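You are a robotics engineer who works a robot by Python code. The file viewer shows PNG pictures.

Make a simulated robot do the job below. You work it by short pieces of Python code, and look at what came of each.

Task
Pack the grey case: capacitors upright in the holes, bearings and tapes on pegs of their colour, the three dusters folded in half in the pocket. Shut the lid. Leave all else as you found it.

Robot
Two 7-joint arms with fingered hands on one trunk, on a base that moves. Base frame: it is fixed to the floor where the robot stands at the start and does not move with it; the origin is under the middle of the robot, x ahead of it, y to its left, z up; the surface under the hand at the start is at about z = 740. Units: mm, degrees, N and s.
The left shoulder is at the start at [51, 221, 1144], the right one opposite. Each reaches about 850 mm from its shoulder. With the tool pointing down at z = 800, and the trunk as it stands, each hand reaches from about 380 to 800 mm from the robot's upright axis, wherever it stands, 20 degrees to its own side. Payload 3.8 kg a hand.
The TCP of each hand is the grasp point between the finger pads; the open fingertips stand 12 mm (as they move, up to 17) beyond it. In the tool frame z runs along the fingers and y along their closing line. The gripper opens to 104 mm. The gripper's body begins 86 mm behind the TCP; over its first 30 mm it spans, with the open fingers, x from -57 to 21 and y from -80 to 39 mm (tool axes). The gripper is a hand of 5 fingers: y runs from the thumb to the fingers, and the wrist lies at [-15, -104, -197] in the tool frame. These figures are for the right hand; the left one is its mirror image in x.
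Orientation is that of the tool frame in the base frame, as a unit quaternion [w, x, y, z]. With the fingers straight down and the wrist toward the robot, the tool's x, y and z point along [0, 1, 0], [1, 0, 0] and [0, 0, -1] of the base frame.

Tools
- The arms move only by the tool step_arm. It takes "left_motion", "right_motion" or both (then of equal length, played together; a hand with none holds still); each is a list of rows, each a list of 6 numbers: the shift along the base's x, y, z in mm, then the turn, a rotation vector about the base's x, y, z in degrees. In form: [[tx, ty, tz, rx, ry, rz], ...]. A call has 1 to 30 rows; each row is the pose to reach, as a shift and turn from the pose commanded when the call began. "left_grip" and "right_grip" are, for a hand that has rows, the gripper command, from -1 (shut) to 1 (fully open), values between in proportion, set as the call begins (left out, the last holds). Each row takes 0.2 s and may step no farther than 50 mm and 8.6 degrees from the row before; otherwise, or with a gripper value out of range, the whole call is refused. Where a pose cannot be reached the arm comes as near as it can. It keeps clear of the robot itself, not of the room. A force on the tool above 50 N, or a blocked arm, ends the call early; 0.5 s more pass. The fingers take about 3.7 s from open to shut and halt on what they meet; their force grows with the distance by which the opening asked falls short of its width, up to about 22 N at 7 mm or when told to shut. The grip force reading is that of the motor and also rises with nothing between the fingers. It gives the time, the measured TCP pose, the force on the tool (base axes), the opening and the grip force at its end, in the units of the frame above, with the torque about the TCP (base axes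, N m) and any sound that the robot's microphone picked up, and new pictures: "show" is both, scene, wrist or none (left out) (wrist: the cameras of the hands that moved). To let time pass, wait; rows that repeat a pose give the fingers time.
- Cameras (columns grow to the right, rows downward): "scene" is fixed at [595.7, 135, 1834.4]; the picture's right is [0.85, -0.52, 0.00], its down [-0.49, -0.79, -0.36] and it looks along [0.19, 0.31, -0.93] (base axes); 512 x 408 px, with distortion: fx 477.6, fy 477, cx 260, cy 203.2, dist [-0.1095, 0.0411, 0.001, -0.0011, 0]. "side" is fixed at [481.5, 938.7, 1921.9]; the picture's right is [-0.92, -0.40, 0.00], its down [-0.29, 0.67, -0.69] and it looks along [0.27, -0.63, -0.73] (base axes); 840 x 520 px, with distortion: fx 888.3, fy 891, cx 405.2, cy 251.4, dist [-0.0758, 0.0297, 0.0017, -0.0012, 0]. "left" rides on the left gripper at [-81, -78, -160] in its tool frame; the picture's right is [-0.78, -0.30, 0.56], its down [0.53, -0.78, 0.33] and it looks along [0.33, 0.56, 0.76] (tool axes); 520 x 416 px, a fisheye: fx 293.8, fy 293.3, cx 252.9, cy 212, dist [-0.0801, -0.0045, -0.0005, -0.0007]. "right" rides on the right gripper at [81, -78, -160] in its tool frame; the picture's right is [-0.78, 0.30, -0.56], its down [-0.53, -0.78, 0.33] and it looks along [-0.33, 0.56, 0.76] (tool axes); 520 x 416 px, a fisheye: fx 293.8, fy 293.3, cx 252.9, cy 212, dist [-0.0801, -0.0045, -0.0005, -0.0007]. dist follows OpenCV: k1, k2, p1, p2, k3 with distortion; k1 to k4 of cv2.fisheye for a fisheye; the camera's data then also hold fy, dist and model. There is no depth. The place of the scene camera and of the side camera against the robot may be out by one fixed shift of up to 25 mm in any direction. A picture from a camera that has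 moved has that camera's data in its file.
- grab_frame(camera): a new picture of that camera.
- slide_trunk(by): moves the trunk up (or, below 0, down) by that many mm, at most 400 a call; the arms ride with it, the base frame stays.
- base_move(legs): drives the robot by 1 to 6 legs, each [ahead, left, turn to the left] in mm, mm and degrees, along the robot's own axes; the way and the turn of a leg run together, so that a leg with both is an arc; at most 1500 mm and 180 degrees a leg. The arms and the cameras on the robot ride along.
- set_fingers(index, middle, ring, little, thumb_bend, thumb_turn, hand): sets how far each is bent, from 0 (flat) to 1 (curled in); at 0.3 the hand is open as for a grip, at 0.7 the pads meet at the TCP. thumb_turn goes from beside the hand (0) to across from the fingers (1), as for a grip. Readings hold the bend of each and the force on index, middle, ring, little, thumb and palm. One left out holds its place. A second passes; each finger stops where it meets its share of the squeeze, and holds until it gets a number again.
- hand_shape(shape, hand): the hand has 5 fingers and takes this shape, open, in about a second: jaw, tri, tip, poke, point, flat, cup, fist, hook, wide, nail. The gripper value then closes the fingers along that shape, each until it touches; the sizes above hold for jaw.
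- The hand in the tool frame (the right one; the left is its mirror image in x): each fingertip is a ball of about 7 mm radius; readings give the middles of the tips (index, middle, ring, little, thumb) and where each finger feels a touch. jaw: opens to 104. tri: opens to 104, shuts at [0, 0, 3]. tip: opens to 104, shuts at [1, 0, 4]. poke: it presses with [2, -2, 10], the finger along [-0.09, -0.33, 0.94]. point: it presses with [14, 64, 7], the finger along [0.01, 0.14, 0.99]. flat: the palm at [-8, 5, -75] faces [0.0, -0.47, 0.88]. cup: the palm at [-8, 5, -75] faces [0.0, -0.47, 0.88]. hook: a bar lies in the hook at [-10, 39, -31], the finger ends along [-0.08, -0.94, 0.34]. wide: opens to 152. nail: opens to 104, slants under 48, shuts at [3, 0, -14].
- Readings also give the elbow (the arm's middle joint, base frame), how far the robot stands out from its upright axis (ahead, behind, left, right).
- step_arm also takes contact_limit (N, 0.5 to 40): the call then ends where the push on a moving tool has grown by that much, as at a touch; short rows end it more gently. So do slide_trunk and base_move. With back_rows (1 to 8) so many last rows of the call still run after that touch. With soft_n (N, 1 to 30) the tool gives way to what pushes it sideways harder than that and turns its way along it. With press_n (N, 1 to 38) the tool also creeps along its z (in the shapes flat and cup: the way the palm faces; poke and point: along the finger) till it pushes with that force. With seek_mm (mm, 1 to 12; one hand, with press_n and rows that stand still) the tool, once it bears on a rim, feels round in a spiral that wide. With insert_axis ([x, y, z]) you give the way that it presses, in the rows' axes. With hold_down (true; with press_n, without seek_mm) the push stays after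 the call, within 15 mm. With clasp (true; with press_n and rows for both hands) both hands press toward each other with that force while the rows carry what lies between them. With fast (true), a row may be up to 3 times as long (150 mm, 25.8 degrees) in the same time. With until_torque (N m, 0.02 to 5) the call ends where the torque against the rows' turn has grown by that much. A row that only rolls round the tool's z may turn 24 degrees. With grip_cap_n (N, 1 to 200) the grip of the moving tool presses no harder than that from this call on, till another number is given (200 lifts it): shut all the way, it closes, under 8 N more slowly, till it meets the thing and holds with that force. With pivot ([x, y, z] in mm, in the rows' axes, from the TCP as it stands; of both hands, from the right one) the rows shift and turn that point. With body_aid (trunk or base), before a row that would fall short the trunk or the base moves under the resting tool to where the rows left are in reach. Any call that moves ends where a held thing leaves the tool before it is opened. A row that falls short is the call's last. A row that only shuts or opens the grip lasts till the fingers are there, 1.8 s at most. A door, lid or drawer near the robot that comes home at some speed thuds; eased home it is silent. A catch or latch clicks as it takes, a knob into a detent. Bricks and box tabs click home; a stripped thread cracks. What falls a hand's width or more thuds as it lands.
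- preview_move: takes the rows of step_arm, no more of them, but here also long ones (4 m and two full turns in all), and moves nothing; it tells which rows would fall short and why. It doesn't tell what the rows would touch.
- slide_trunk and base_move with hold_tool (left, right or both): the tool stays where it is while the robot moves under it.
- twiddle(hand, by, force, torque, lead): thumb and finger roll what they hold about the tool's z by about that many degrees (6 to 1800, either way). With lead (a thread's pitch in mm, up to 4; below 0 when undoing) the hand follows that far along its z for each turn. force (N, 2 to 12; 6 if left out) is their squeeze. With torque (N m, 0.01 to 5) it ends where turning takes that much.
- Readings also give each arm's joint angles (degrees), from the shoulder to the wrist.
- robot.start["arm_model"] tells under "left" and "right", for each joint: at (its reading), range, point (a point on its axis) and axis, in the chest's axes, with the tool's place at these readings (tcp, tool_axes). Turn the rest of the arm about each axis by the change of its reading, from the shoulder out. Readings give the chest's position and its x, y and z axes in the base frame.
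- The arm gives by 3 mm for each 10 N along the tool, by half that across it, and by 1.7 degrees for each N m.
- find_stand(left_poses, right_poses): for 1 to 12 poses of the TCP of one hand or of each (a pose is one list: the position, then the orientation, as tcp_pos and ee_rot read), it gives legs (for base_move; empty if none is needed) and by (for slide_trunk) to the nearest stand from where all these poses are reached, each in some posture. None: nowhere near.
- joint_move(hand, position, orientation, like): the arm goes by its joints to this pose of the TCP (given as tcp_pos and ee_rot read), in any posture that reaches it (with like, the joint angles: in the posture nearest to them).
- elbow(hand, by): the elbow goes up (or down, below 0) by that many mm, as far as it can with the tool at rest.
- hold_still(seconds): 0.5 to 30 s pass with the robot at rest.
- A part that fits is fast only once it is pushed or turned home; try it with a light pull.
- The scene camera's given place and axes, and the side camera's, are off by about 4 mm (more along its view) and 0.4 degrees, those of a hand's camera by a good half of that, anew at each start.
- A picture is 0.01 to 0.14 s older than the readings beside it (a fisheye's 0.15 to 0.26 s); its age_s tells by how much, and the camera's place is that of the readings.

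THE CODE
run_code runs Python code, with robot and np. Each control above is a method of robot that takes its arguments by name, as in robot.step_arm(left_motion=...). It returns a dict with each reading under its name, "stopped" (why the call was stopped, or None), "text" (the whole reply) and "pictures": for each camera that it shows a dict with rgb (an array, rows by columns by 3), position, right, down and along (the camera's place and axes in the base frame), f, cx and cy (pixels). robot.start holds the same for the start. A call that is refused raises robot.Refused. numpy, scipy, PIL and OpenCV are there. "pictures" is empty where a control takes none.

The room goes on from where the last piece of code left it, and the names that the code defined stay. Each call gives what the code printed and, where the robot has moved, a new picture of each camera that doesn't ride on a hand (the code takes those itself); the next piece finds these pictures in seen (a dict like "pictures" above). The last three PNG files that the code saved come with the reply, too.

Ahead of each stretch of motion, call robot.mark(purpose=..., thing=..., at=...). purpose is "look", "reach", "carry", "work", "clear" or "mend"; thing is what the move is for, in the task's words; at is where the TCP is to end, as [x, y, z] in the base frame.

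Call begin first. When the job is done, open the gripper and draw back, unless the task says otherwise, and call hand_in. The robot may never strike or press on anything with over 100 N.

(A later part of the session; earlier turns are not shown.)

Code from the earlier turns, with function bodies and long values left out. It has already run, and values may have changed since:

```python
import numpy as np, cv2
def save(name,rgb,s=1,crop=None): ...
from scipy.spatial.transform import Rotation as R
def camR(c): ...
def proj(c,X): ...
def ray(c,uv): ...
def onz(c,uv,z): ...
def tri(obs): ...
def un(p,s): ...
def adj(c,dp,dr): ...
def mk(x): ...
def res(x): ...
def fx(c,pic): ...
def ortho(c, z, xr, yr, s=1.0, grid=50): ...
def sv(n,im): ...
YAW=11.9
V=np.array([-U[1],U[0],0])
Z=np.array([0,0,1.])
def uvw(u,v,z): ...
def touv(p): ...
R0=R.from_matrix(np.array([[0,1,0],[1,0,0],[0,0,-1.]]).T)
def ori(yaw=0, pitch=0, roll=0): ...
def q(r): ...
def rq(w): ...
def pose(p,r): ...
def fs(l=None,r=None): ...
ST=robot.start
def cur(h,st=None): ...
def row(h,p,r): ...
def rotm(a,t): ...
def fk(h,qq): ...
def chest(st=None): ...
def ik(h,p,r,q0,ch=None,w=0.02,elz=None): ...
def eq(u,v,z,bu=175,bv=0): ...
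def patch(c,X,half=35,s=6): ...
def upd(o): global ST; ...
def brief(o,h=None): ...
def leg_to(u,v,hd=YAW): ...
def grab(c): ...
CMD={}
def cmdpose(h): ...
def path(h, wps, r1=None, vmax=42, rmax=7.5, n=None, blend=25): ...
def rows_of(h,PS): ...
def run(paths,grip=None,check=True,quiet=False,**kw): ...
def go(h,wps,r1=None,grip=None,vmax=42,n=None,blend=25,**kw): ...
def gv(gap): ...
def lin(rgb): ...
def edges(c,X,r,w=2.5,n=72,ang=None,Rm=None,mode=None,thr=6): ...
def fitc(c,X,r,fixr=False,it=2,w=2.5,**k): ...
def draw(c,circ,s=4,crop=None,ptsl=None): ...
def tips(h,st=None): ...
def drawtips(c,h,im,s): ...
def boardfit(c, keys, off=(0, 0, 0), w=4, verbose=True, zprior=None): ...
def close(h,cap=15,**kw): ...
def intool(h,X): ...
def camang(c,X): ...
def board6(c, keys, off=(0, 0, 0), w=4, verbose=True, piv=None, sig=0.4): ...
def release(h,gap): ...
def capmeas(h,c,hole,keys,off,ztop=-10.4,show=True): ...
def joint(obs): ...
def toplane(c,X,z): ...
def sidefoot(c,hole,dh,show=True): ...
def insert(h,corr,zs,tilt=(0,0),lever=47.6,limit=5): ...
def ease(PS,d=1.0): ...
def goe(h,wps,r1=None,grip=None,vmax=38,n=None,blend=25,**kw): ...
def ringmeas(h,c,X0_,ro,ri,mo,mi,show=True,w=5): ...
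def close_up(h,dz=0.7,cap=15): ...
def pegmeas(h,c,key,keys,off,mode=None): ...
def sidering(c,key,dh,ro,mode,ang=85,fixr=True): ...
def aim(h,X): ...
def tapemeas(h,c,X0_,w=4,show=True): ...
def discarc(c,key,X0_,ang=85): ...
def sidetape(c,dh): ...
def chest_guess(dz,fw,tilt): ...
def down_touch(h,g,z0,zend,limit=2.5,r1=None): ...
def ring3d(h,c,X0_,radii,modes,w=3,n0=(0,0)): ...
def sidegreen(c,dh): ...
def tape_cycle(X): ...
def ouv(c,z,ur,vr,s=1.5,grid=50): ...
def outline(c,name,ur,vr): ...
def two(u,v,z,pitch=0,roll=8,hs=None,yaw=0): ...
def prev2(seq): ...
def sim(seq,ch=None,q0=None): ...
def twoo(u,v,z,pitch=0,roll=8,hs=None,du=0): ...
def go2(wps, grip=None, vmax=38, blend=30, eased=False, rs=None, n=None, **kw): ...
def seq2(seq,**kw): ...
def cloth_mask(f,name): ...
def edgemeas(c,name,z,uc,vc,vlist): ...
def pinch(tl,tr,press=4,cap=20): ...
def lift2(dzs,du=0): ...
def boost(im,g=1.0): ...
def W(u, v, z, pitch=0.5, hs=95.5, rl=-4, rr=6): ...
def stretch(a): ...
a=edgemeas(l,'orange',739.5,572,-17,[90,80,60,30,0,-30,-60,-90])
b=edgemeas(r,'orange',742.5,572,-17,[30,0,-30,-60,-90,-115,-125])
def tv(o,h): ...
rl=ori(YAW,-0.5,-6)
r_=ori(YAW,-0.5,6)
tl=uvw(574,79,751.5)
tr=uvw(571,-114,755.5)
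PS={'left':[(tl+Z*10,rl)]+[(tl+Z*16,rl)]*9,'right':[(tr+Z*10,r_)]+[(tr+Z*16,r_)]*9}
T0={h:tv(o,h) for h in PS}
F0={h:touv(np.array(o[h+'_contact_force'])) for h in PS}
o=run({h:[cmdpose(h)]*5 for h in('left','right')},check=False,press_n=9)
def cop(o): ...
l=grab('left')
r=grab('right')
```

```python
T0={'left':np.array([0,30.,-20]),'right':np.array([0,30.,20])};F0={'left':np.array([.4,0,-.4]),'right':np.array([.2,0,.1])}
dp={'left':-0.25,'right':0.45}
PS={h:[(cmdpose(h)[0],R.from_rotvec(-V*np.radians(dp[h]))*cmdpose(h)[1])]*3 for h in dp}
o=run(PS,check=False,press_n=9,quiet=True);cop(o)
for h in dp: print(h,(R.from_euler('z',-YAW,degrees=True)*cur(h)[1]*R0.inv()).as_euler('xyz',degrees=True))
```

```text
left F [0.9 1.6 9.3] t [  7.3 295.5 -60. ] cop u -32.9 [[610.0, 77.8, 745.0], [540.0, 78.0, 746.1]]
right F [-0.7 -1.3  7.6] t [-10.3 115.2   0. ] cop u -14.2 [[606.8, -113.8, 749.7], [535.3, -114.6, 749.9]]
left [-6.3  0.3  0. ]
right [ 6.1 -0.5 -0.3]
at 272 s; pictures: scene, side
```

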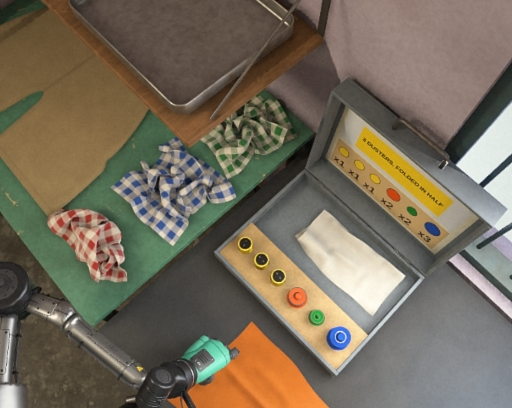

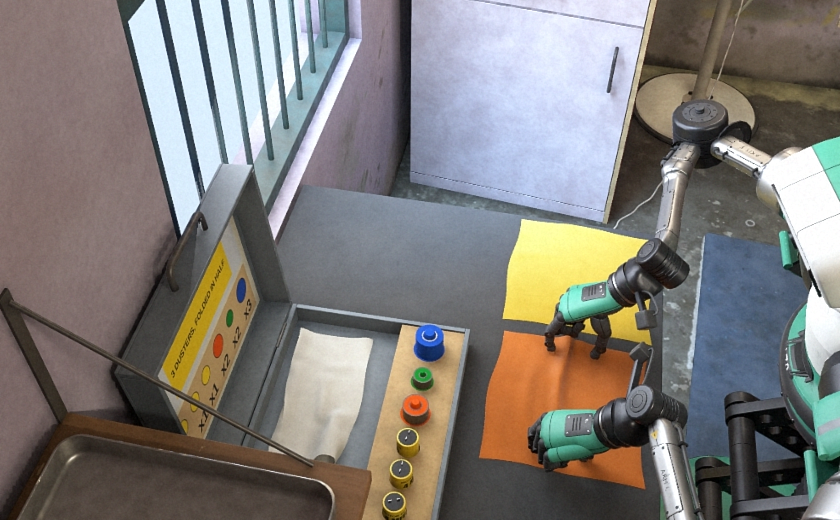

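```python
dp={'left':-1.15,'right':-0.7}
PS={h:[(cmdpose(h)[0],R.from_rotvec(-V*np.radians(dp[h]))*cmdpose(h)[1])]*12 for h in dp}
o=run(PS,grip=-1,check=False,press_n=9,grip_cap_n=20);cop(o)
for h in dp: print(h,(R.from_euler('z',-YAW,degrees=True)*cur(h)[1]*R0.inv()).as_euler('xyz',degrees=True),o[h+'_fingertips'])
l=grab('left');r=grab('right')
print('L');a=edgemeas(l,'orange',739.5,572,-17,[90,80,60,30,0,-30,-60,-90])
print('R');b=edgemeas(r,'orange',742.5,572,-17,[30,0,-30,-60,-90,-115,-125])
sv('a.png',np.hstack([a,b]));save('b.png',np.hstack([l['rgb'],r['rgb']]),1.4)
```

```text
t=274.5 stop=None
 left uvz [575.   78.  746.9] F [0.1, 0.7, 4.9] gap 20.9 gf 20.0 ff [0.0, 0.0, 0.0, 0.0, 0.0, 0.1] j [96, 60, -90, 139, 42, -76, 86]
 right uvz [ 571.7 -113.6  752.1] F [-1.6, -0.6, 7.8] gap 18.6 gf 20.2 ff [0.0, 0.0, 0.1, 0.2, 0.0, 0.0] j [92, 55, -86, 139, -140, 82, -91]
left F [-0.2  0.7  5.3] t [ 19.  -85.1  20. ] cop u 16.4 [[588.5, 75.1, 744.8], [574.8, 76.5, 749.5]]
right F [-1.9 -0.3  7.7] t [  34.5 -108.8    0. ] cop u 16.8 [[584.6, -112.0, 749.9], [571.1, -113.2, 754.6]]
left [-6.5  1.4  0.1] [[-2.7, 13.5, 2.1], [9.7, -2.7, -52.7], [25.0, -7.4, -60.9], [36.8, -8.9, -66.9], [-1.8, -0.3, -2.4]]
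right [ 6.2  0.2 -0.3] [[1.4, 12.9, 2.3], [-9.5, -4.1, -54.7], [-24.4, -7.0, -63.4], [-36.0, -7.6, -67.9], [0.7, -0.6, -2.4]]
L
  v 90  u 468..672 mid 570.0 len 204
  v 80  u 469..672 mid 570.8 len 204
  v 60  u 471..673 mid 572.0 len 202
  v 30  u 472..675 mid 573.2 len 204
  v 0  u 470..676 mid 573.2 len 206
  v -30  u 471..675 mid 573.0 len 204
  v -60  u 474..670 mid 571.5 len 196
  v -90  u 492..663 mid 577.8 len 170
  u 542  v -134..106
  u 557  v -124..100
  u 572  v -108..77
R
  v 30  u 476..584 mid 530.2 len 108
  v 0  u 474..579 mid 526.5 len 105
  v -30  u 475..576 mid 525.8 len 102
  v -60  u 478..574 mid 526.0 len 97
  v -90  u 478..571 mid 524.8 len 92
  v -115  u 478..548 mid 513.0 len 69
  v -125  u 477..548 mid 512.2 len 70
  u 542  v -132..84
  u 557  v -108..103
  u 572  v -76..77
at 275 s; pictures: scene, side, a.png, b.png
```

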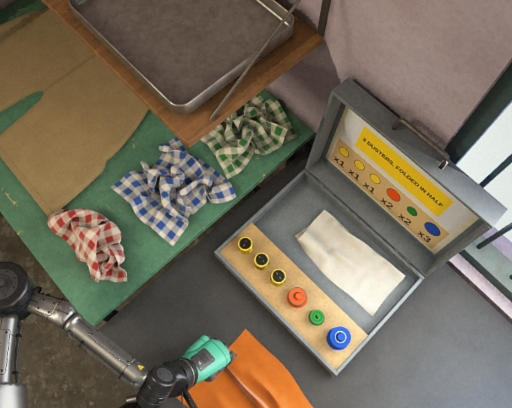

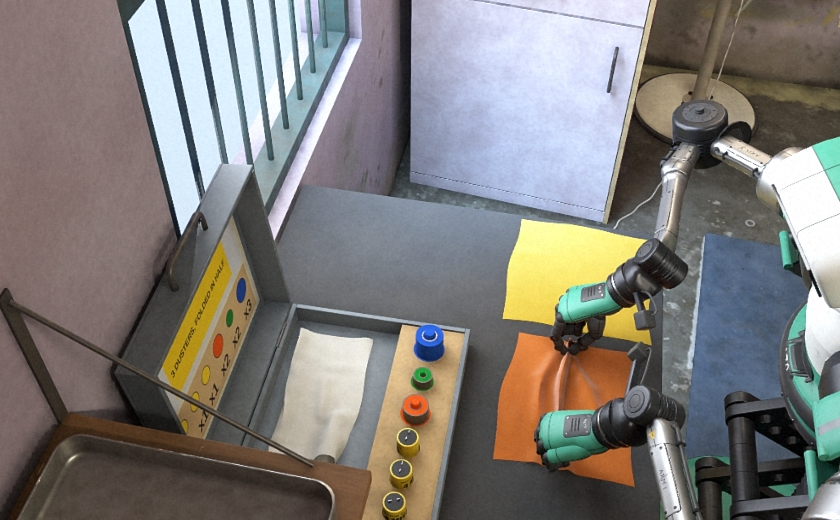

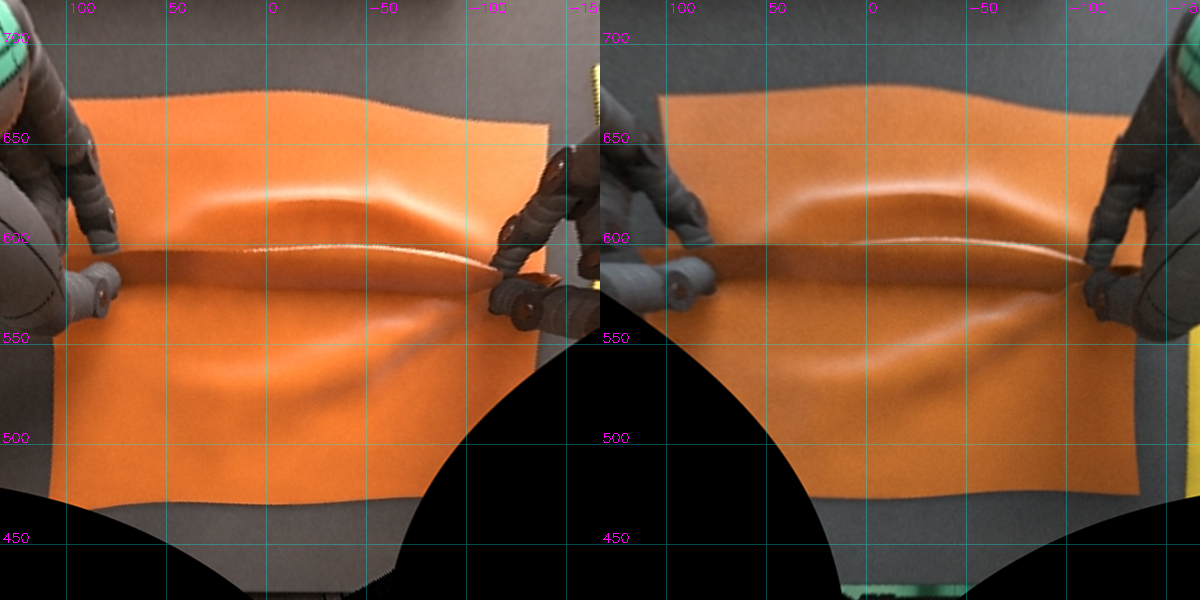

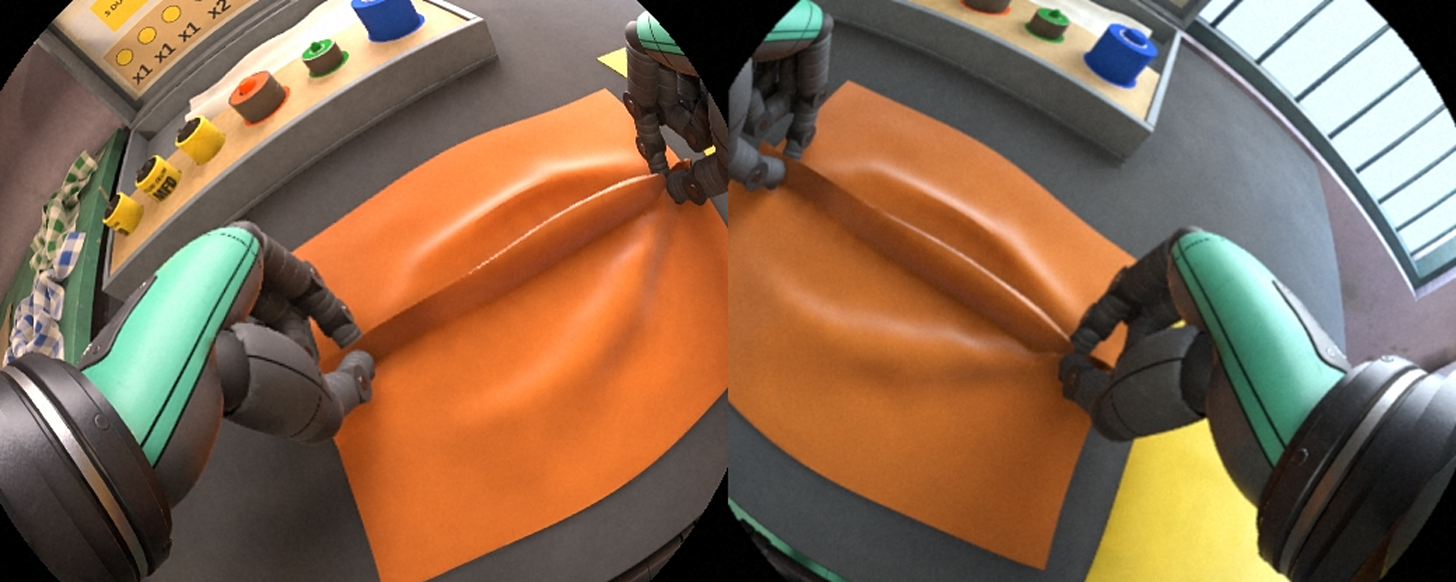

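```python
def pitchof(h): return -(R.from_euler('z',-YAW,degrees=True)*cur(h)[1]*R0.inv()).as_euler('xyz',degrees=True)[1]
def rock(target,n,grip,press,**kw):
    PS={}
    for h in('left','right'):
        p,rr=cur(h);CMD.pop(h,None);d=target[h]-pitchof(h)
        PS[h]=[(p,R.from_rotvec(-V*np.radians(d))*rr)]*n
    o=run(PS,grip=grip,check=False,press_n=press,**kw);cop(o);print([round(pitchof(h),1) for h in PS]);return o
o=rock({'left':-5,'right':-4.5},4,gv(18),4)
l=grab('left');r=grab('right')
print('L');a=edgemeas(l,'orange',739.5,572,-17,[90,80,60])
b=ouv(r,742.5,(422,722),(-167,133),2)[0]
sv('a.png',np.hstack([a,b]));save('b.png',np.hstack([l['rgb'],r['rgb']]),1.4)
```

```text
t=275.9 stop=None
 left uvz [575.6  78.  748.9] F [1.1, -3.4, 4.7] gap 15.0 gf 0.6 ff [0.1, 0.0, 0.0, 0.1, 0.1, 0.0] j [96, 59, -89, 137, 48, -77, 84]
 right uvz [ 572.3 -113.   754.4] F [-1.1, 3.8, 6.4] gap 17.2 gf 0.0 ff [0.1, 0.1, 0.1, 0.0, 0.0, 0.0] j [93, 54, -84, 136, -133, 82, -94]
left F [-0.  -3.6  5.1] t [   1.  -122.2  -20. ] cop u 24.0 [[589.4, 76.9, 745.0], [568.7, 77.3, 747.2]]
right F [-0.5  3.9  6.3] t [  7.7 -41.8  40. ] cop u 7.5 [[585.8, -111.6, 749.2], [554.3, -112.1, 752.8]]
[np.float64(-5.0), np.float64(-4.5)]
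L
  v 90  u 468..672 mid 570.2 len 204
  v 80  u 470..672 mid 571.0 len 203
  v 60  u 472..673 mid 572.5 len 201
  u 542  v -134..106
  u 557  v -104..102
  u 572  v -121..61
at 276 s; pictures: scene, side, a.png, b.png
```

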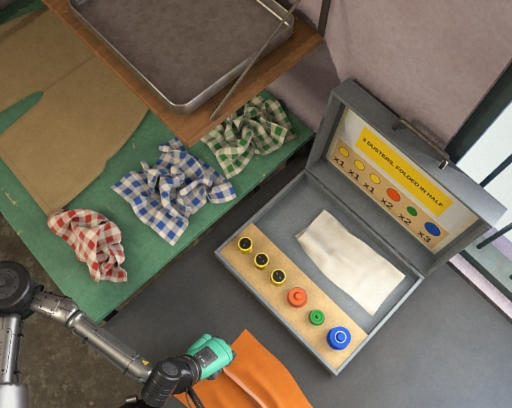

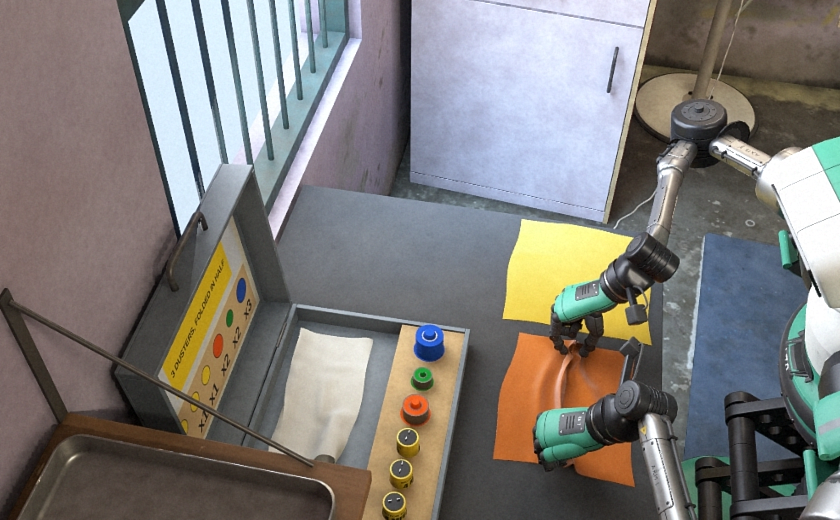

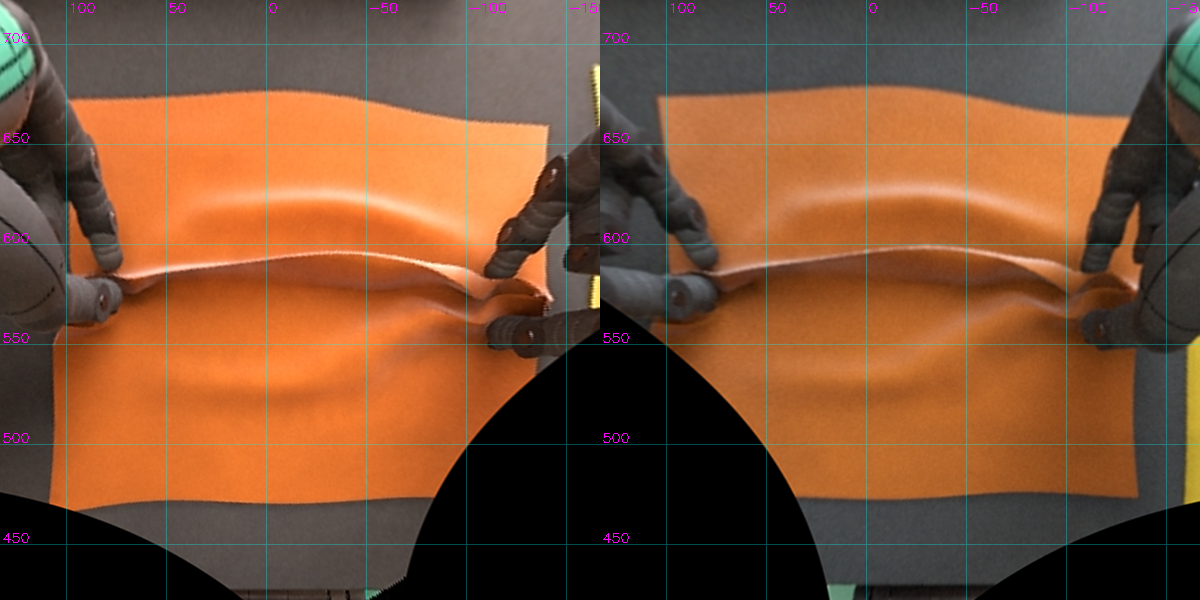

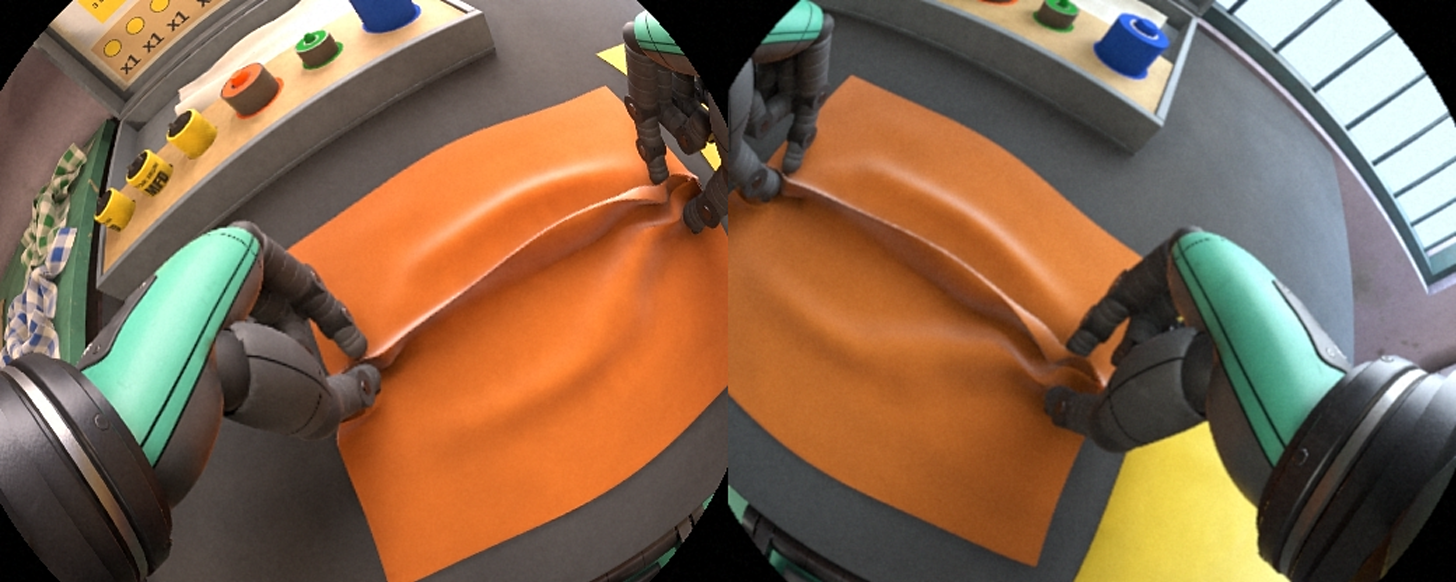

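```python
o=robot.grab_frame(camera='left');print([k for k in o if k!='pictures'])
if 'left_fingertips' in o:
    upd(o);cop(o);print(o['left_fingertips'],o['right_fingertips'],o['left_finger_gap'])
l=o['pictures']['left']
for h,c in(('left',l),('right',r)):
    im=c['rgb'].copy()
    for t in np.array(tips(h))[[0,4]]:
        x,y=proj(c,t)[0];cv2.circle(im,(int(round(x)),int(round(y))),1,(0,255,0),-1)
    save('a.png' if h=='left' else 'b.png',im,5,(180,200,340,330))
```

```text
['stopped', 'text', 'taken']
at 276 s; pictures: a.png, b.png
```

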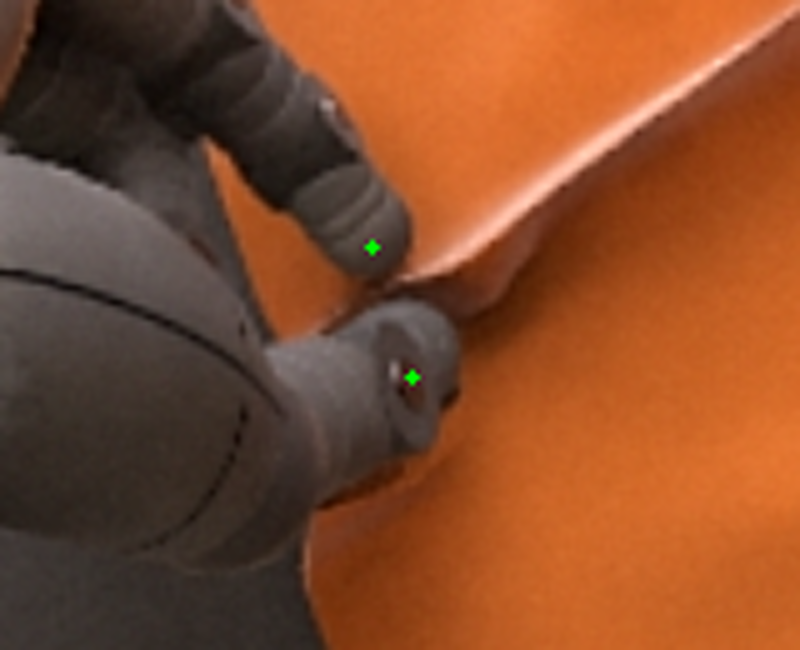

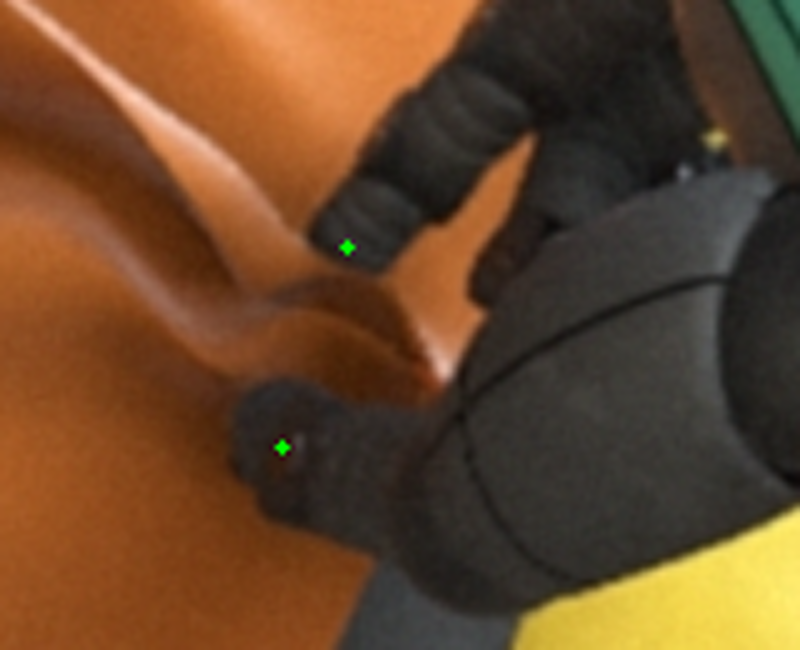

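```python
p,rr=cur('left');CMD.clear()
o=run({'left':[(p+Z*0.5,R.from_rotvec(-V*np.radians(-2))*rr)]*4},grip=gv(27),check=False,press_n=3,quiet=True);cop(o)
o=rock({'left':0.8,'right':1.3},3,None,5,quiet=True) if max(abs(0.8-pitchof('left')),0)<8.5 else None
l=grab('left');r=grab('right')
print('L');a=edgemeas(l,'orange',739.5,572,-17,[90,80,60])
b=ouv(r,742.5,(422,722),(-167,133),2)[0]
sv('a.png',np.hstack([a,b]))
```

```text
left F [-3.3 -3.6  6.8] t [  1.5 -71.2 -50. ] cop u 15.8 [[589.1, 76.1, 746.0], [552.9, 76.7, 749.9]]
right F [-2.   3.6  6.8] t [ 33.  -67.6  60. ] cop u 13.2 [[586.5, -112.3, 749.6], [552.9, -112.2, 753.1]]
left F [-2.1  0.2  3.1] t [-10.8  64.3   0. ] cop u -13.3 [[590.4, 77.2, 745.6], [560.0, 78.5, 746.5]]
right F [-2.5  0.1  5.5] t [55.6 40.  20. ] cop u -2.2 [[590.9, -113.7, 750.1], [553.0, -113.2, 751.0]]
[np.float64(-0.1), np.float64(0.7)]
L
  v 90  u 470..676 mid 573.2 len 206
  v 80  u 470..676 mid 573.0 len 206
  v 60  u 472..676 mid 574.2 len 204
  u 542  v -128..108
  u 557  v -102..77
  u 572  v -129..72
at 280 s; pictures: scene, side, a.png
```

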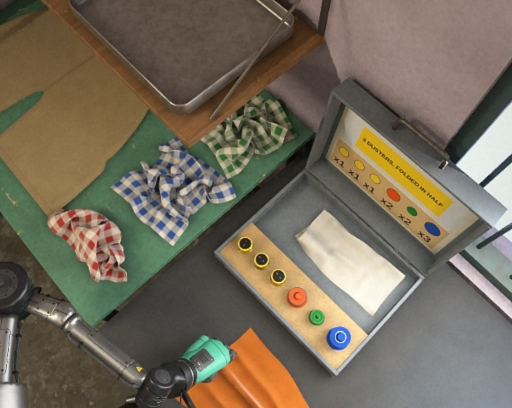

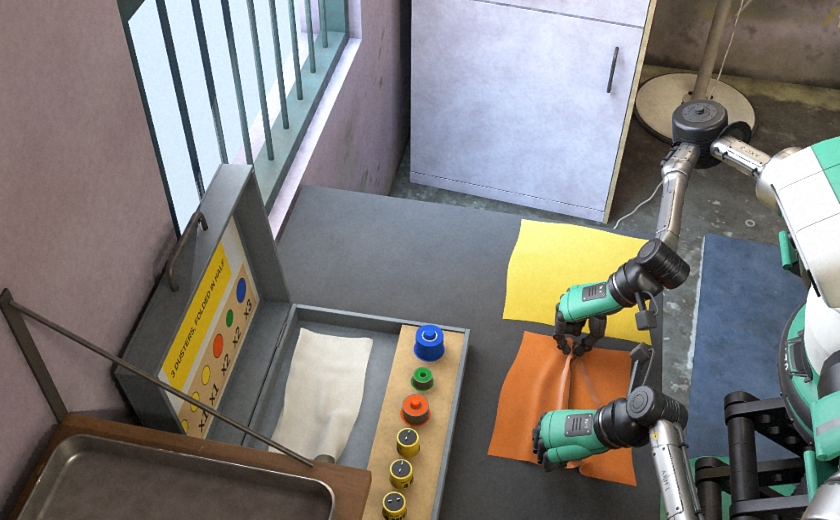

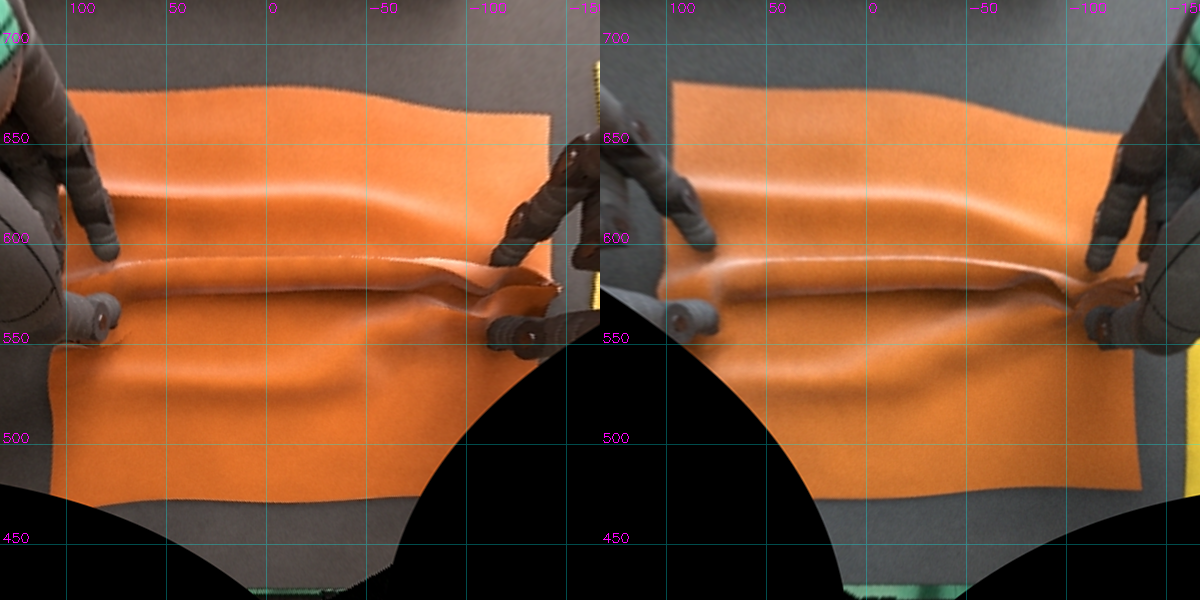

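```python
print(ST['text'][:900])
l=grab('left');r=grab('right')
print('L');a=edgemeas(l,'orange',739.5,572,-17,[90,80,60])
b=ouv(r,742.5,(422,722),(-167,133),2)[0]
sv('a.png',np.hstack([a,b]));save('b.png',np.hstack([l['rgb'],r['rgb']]),1.4)
```

```text
time_s: 278.6
left_tcp_pos: [546.5, 195.5, 748.3]
left_ee_rot: [0.043, 0.628, 0.776, -0.036]
left_contact_force: [-1.7, -0.2, 2.7]
left_mean force: [-1.29, -0.4, 5.3]
left_torque: [-0.03, 0.09, -0.02]
left_finger_gap: 27.8
left_grasp_force: 0.1
left_shape: tip
left_bend: [0.64, 0.94, 0.96, 0.97, 0.61, 1.0]
left_finger forces: [0.0, 0.0, 0.2, 0.0, 0.0, 0.0]
left_fingertips: [[-1.1, 15.3, 2.8], [7.9, -3.5, -48.5], [24.6, -7.1, -56.7], [35.7, -8.0, -63.5], [0.1, -15.1, 1.8]]
left_joint angles: [94.8, 60.7, -89.6, 139.8, 40.6, -76.6, 86.5]
left_elbow: [284.1, 500.9, 963.0]
right_tcp_pos: [582.0, 5.9, 754.2]
right_ee_rot: [-0.038, 0.631, 0.774, 0.039]
right_contact_force: [-2.3, -0.4, 5.6]
right_mean force: [-2.37, 0.0, 4.66]
right_torque: [0.04, 0.08, 0.04]
right_finger_gap: 18.9
right_grasp_force: 0.0
right_shape: tip
right_bend: [0.59, 0.93, 0.95, 0.96, 0.63, 1.0]
right_finger forces: [0.1
L
  v 90  u 470..681 mid 575.8 len 210
  v 80  u 467..680 mid 573.5 len 213
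  v 60  u 470..678 mid 574.0 len 208
  u 542  v -133..106
  u 557  v -106..74
  u 572  v -96..96
at 280 s; pictures: a.png, b.png
```

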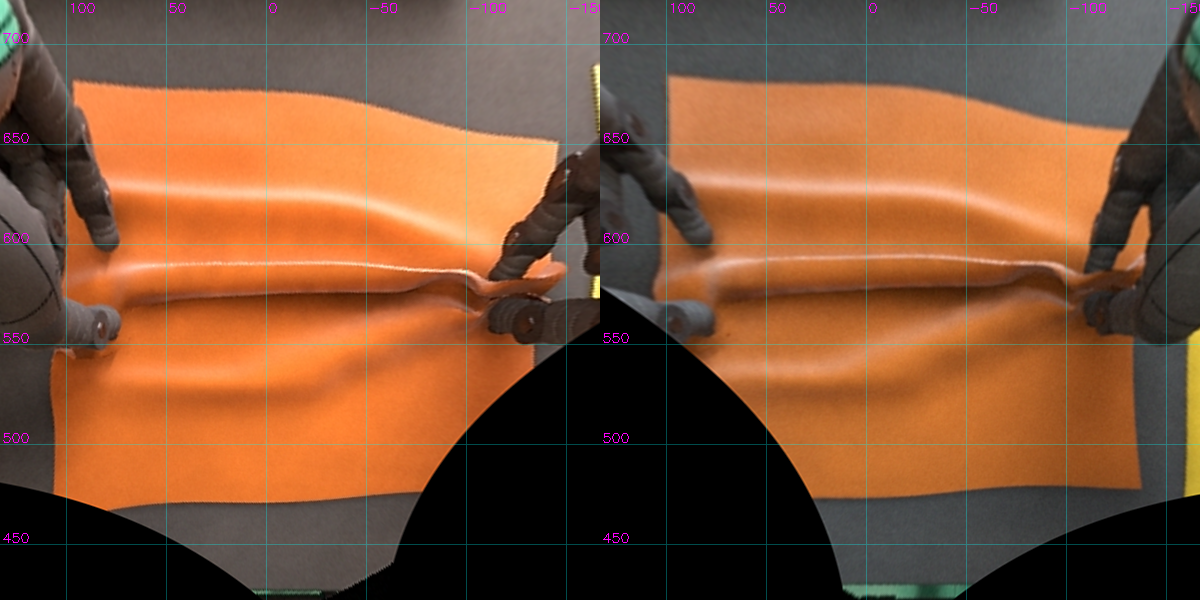

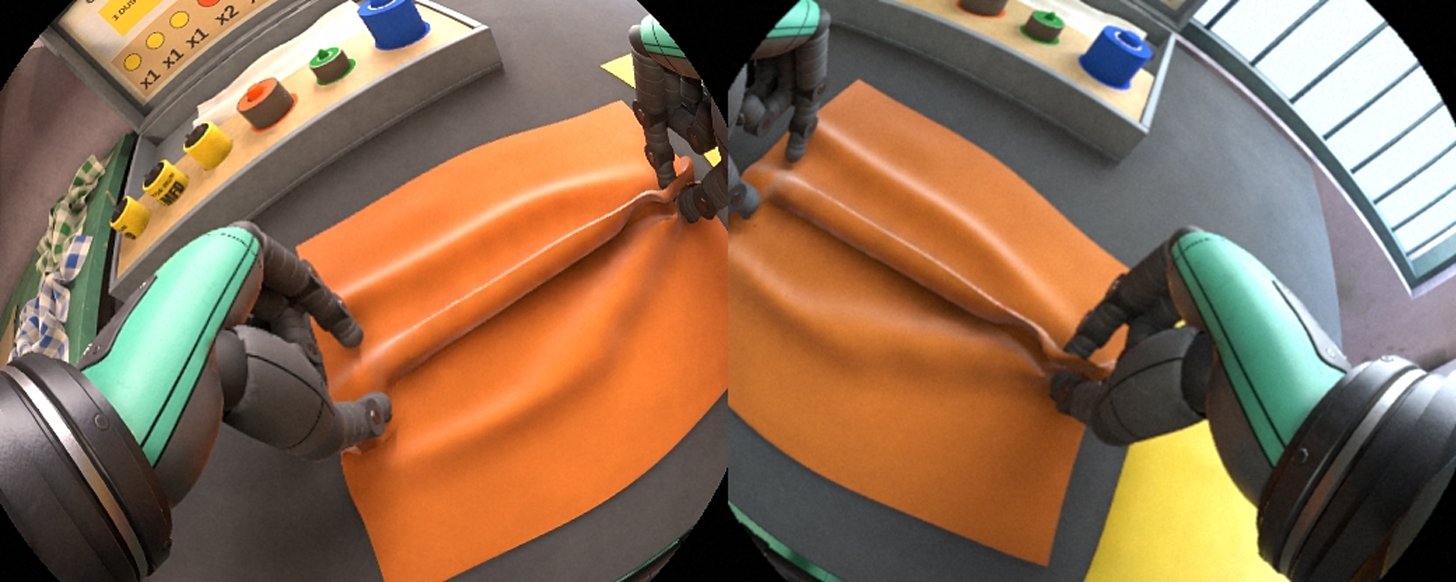

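```python
o=rock({'left':-0.9,'right':0.7},8,-1,7,grip_cap_n=20)
for h in('left','right'): print(o[h+'_fingertips'])
l=grab('left');r=grab('right');l=grab('left')
print('L');a=edgemeas(l,'orange',739.5,572,-17,[90,80,60])
b=ouv(r,742.5,(422,722),(-167,133),2)[0]
sv('a.png',np.hstack([a,b]));save('b.png',np.hstack([l['rgb'],r['rgb']]),1.4)
```

```text
t=282.3 stop=None
 left uvz [575.   77.9 749.4] F [-1.3, -1.6, 5.7] gap 3.0 gf 20.3 ff [0.0, 0.0, 0.1, 0.1, 0.0, 0.0] j [95, 60, -89, 139, 42, -77, 86]
 right uvz [ 571.7 -114.5  752.7] F [-1.1, -2.4, 6.8] gap 8.1 gf 20.0 ff [0.0, 0.1, 0.1, 0.0, 0.1, 0.1] j [92, 55, -86, 140, -142, 82, -91]
left F [-2.  -1.3  6.1] t [ 6.7 50.3 10. ] cop u -4.6 [[582.5, 76.5, 746.4], [569.0, 77.9, 746.8]]
right F [-1.8 -2.1  6.7] t [22.2 26.6 40. ] cop u -1.1 [[578.8, -113.1, 750.1], [564.4, -113.6, 750.7]]
[np.float64(-0.6), np.float64(0.8)]
[[-1.1, 7.5, 3.1], [8.1, -4.1, -52.2], [25.4, -6.5, -60.1], [35.5, -7.5, -66.4], [0.3, -6.0, 2.6]]
[[1.2, 7.1, 2.8], [-9.6, -2.7, -59.2], [-25.1, -4.7, -65.5], [-36.6, -5.9, -71.0], [0.7, -7.3, 2.0]]
L
  v 90  u 468..677 mid 572.5 len 209
  v 80  u 468..676 mid 572.0 len 209
  v 60  u 470..676 mid 573.0 len 205
  u 542  v -133..104
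  u 557  v -108..104
  u 572  v -91..71
at 282 s; pictures: scene, side, a.png, b.png
```

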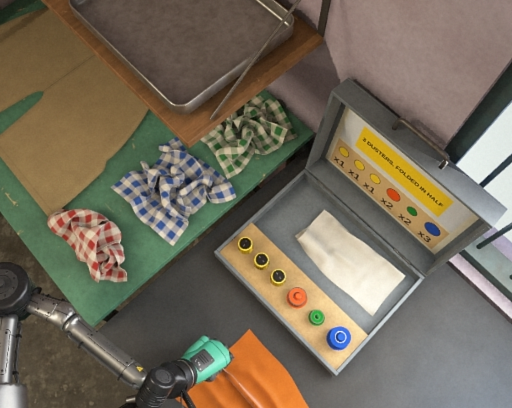

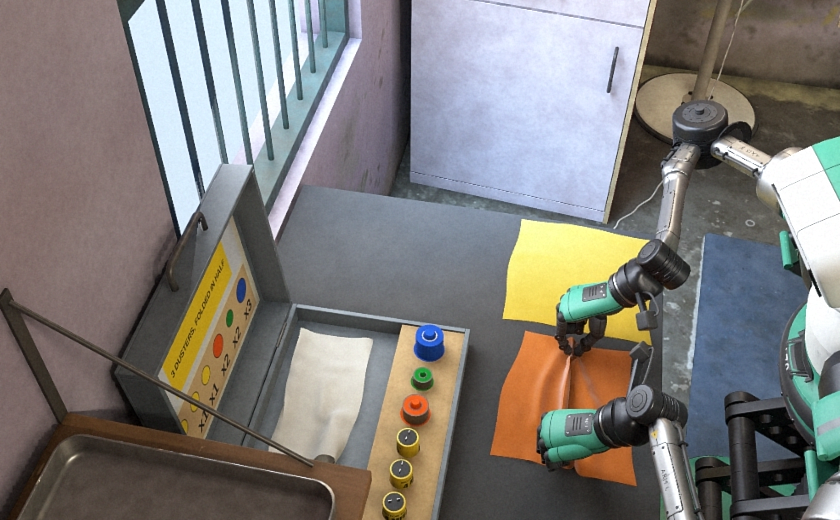

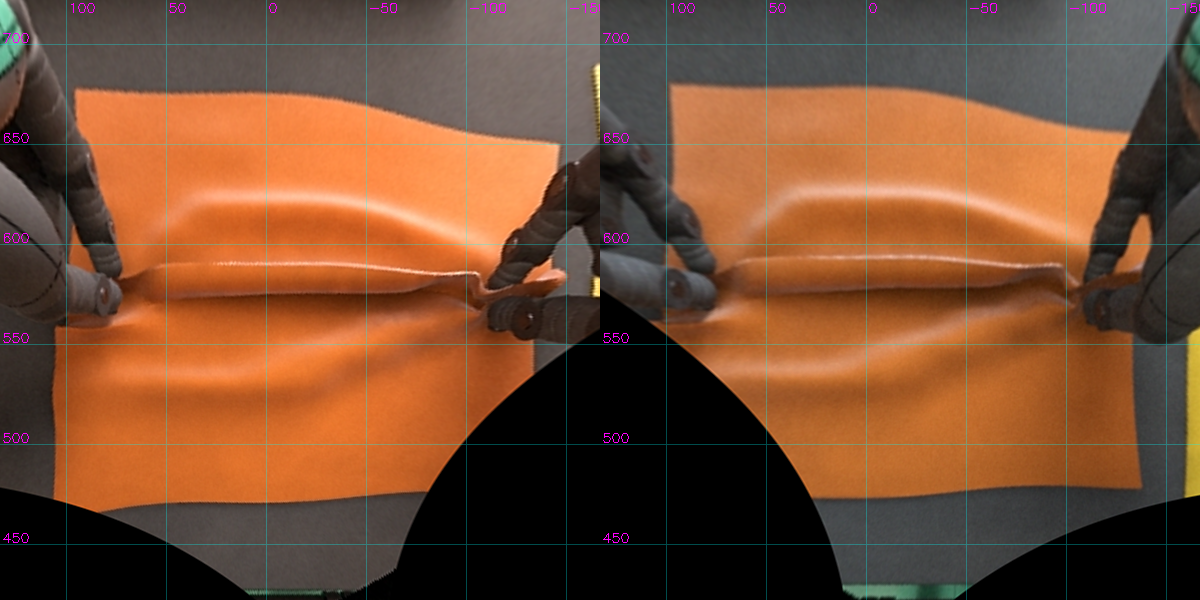

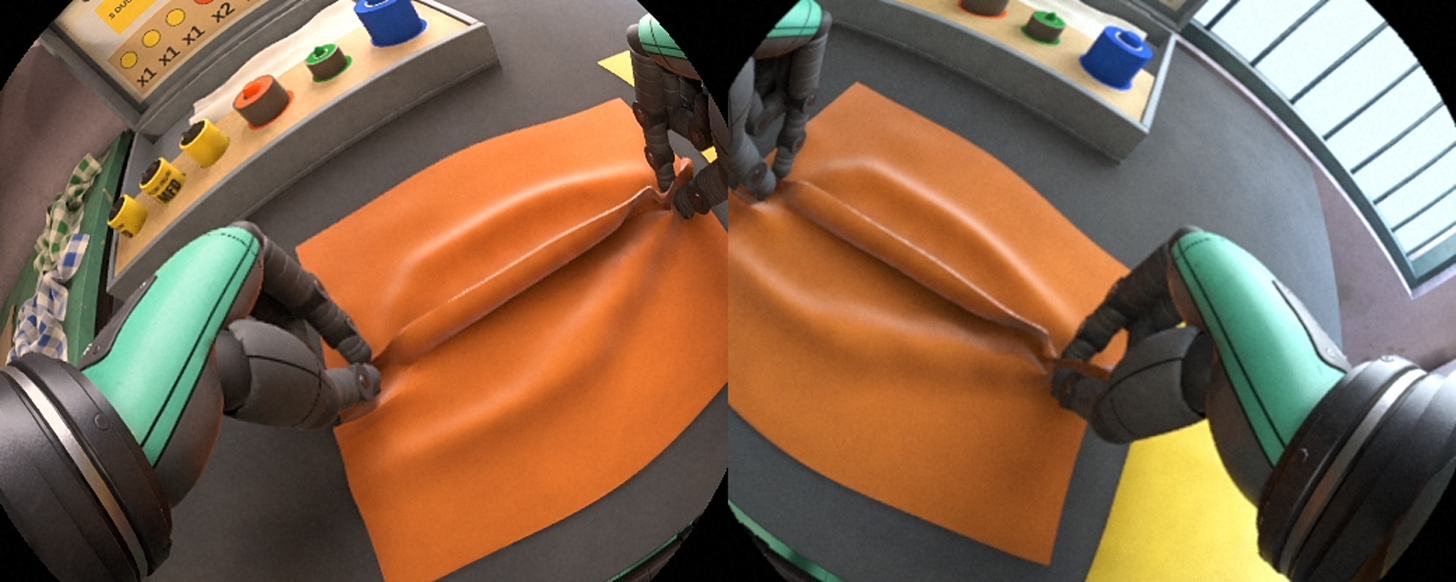

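```python
CMD.clear()
robot.mark(purpose='carry',thing='orange duster',at=[float(x) for x in uvw(960,160,770)])
o=lift2([4,10,18,28,40,54,70,86,100,110,111],du=12)
l=grab('left');r=grab('right');d=grab('side')
save('b.png',np.hstack([l['rgb'],r['rgb']]),1.4);save('c.png',d['rgb'],3,(420,220,720,500))
for h in('left','right'): print(o[h+'_fingertips'])
```

```text
t=285.0 stop=None
 left uvz [588.   78.7 857.4] F [0.3, -0.3, -0.6] gap 2.8 gf 20.0 ff [0.1, 0.0, 0.1, 0.0, 0.0, 0.0] j [107, 59, -78, 138, 63, -85, 80]
 right uvz [ 585.  -114.7  860.4] F [0.2, -0.3, 0.3] gap 8.1 gf 20.2 ff [0.1, 0.0, 0.0, 0.0, 0.0, 0.1] j [103, 53, -74, 138, -121, 91, -96]
[[-1.1, 7.5, 3.1], [8.1, -2.0, -58.0], [25.6, -3.9, -66.1], [36.6, -5.4, -70.1], [0.3, -6.0, 2.6]]
[[1.2, 7.1, 2.8], [-9.6, -2.7, -59.2], [-25.1, -4.7, -65.5], [-36.6, -5.9, -71.0], [0.7, -7.3, 2.0]]
at 287 s; pictures: scene, side, b.png, c.png
```

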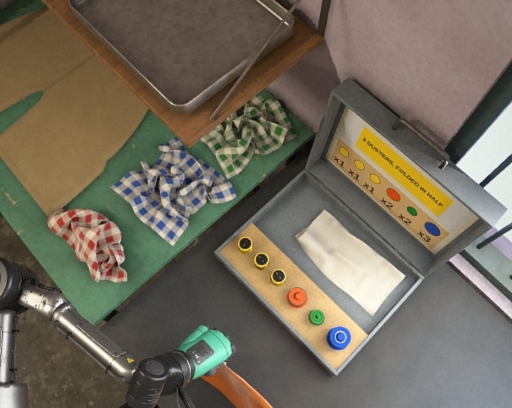

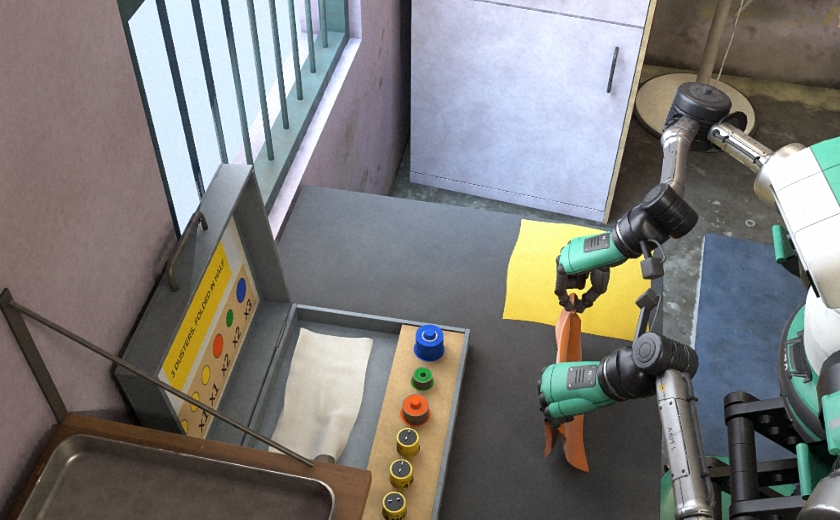

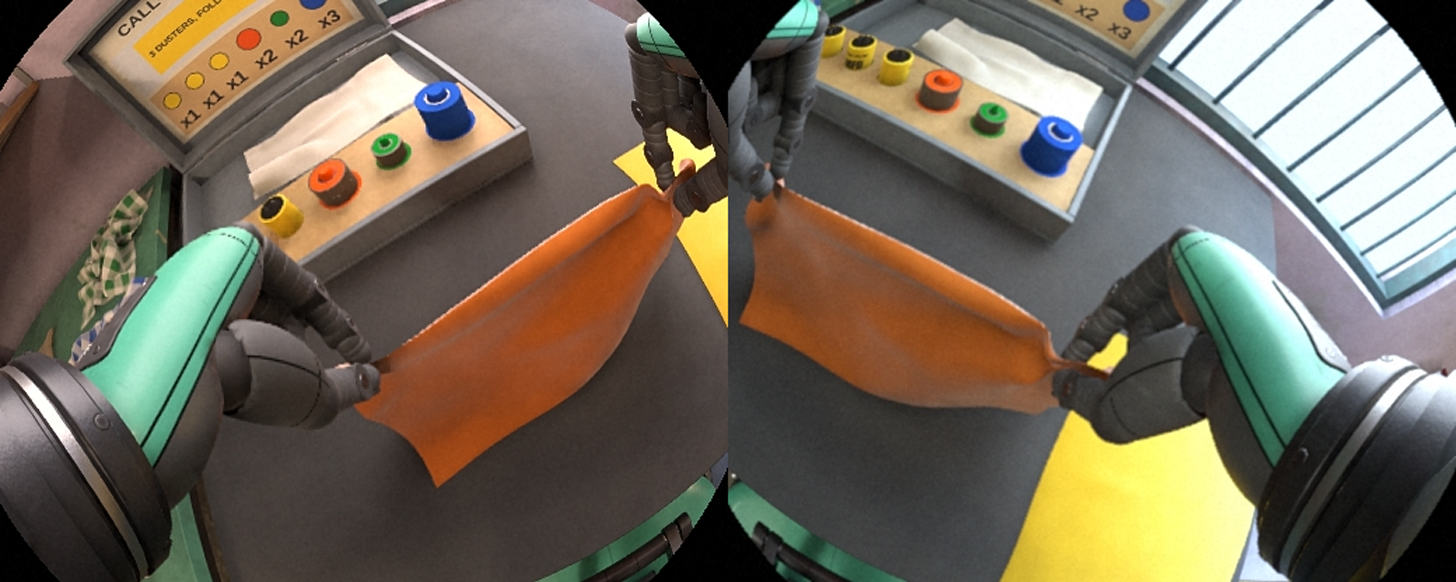

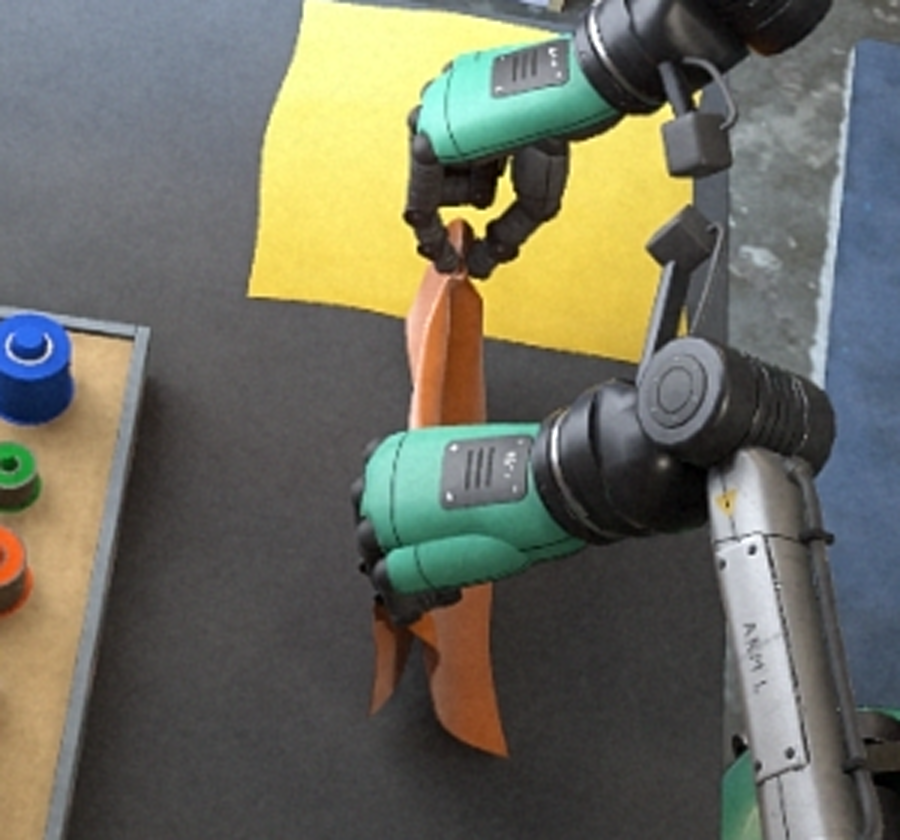

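```python
def O(u,v,z,pitch=0,hs=96.8):
    # orange duster: pinch line u (world), centre v, TCP z (left told frame)
    return {'left':(uvw(u-1,v+hs-3,z),ori(YAW,pitch,-6)),'right':(uvw(u-1,v-hs-3,z+3),ori(YAW,pitch,6))}
for h in('left','right'): print(touv(O(588,-15,860)[h][0]),touv(cmdpose(h)[0]))
o=seq2([O(595,-12,890),O(620,10,915)],vmax=20,eased=True)
l=grab('left');r=grab('right');d=grab('side')
save('b.png',np.hstack([l['rgb'],r['rgb']]),1.4);save('c.png',d['rgb'],3,(420,220,720,500))
```

```text
[587.   78.8 860. ] [587.   77.9 860.4]
[ 587.  -114.8  863. ] [ 583.7 -114.5  863.7]
t=291.8 stop=None
 left uvz [620.4 104.8 911.9] F [0.2, -0.1, -0.5] gap 2.8 gf 20.5 ff [0.1, 0.0, 0.0, 0.0, 0.0, 0.0] j [111, 60, -72, 130, 70, -86, 70]
 right uvz [619.7 -89.9 914.6] F [0.1, -0.2, 0.4] gap 8.1 gf 19.8 ff [0.0, 0.0, 0.0, 0.1, 0.0, 0.1] j [109, 44, -70, 125, -114, 94, -101]
 elbows [ 387.9  430.  1018. ] [ 450.5 -433.2 1012.8]
at 293 s; pictures: scene, side, b.png, c.png
```

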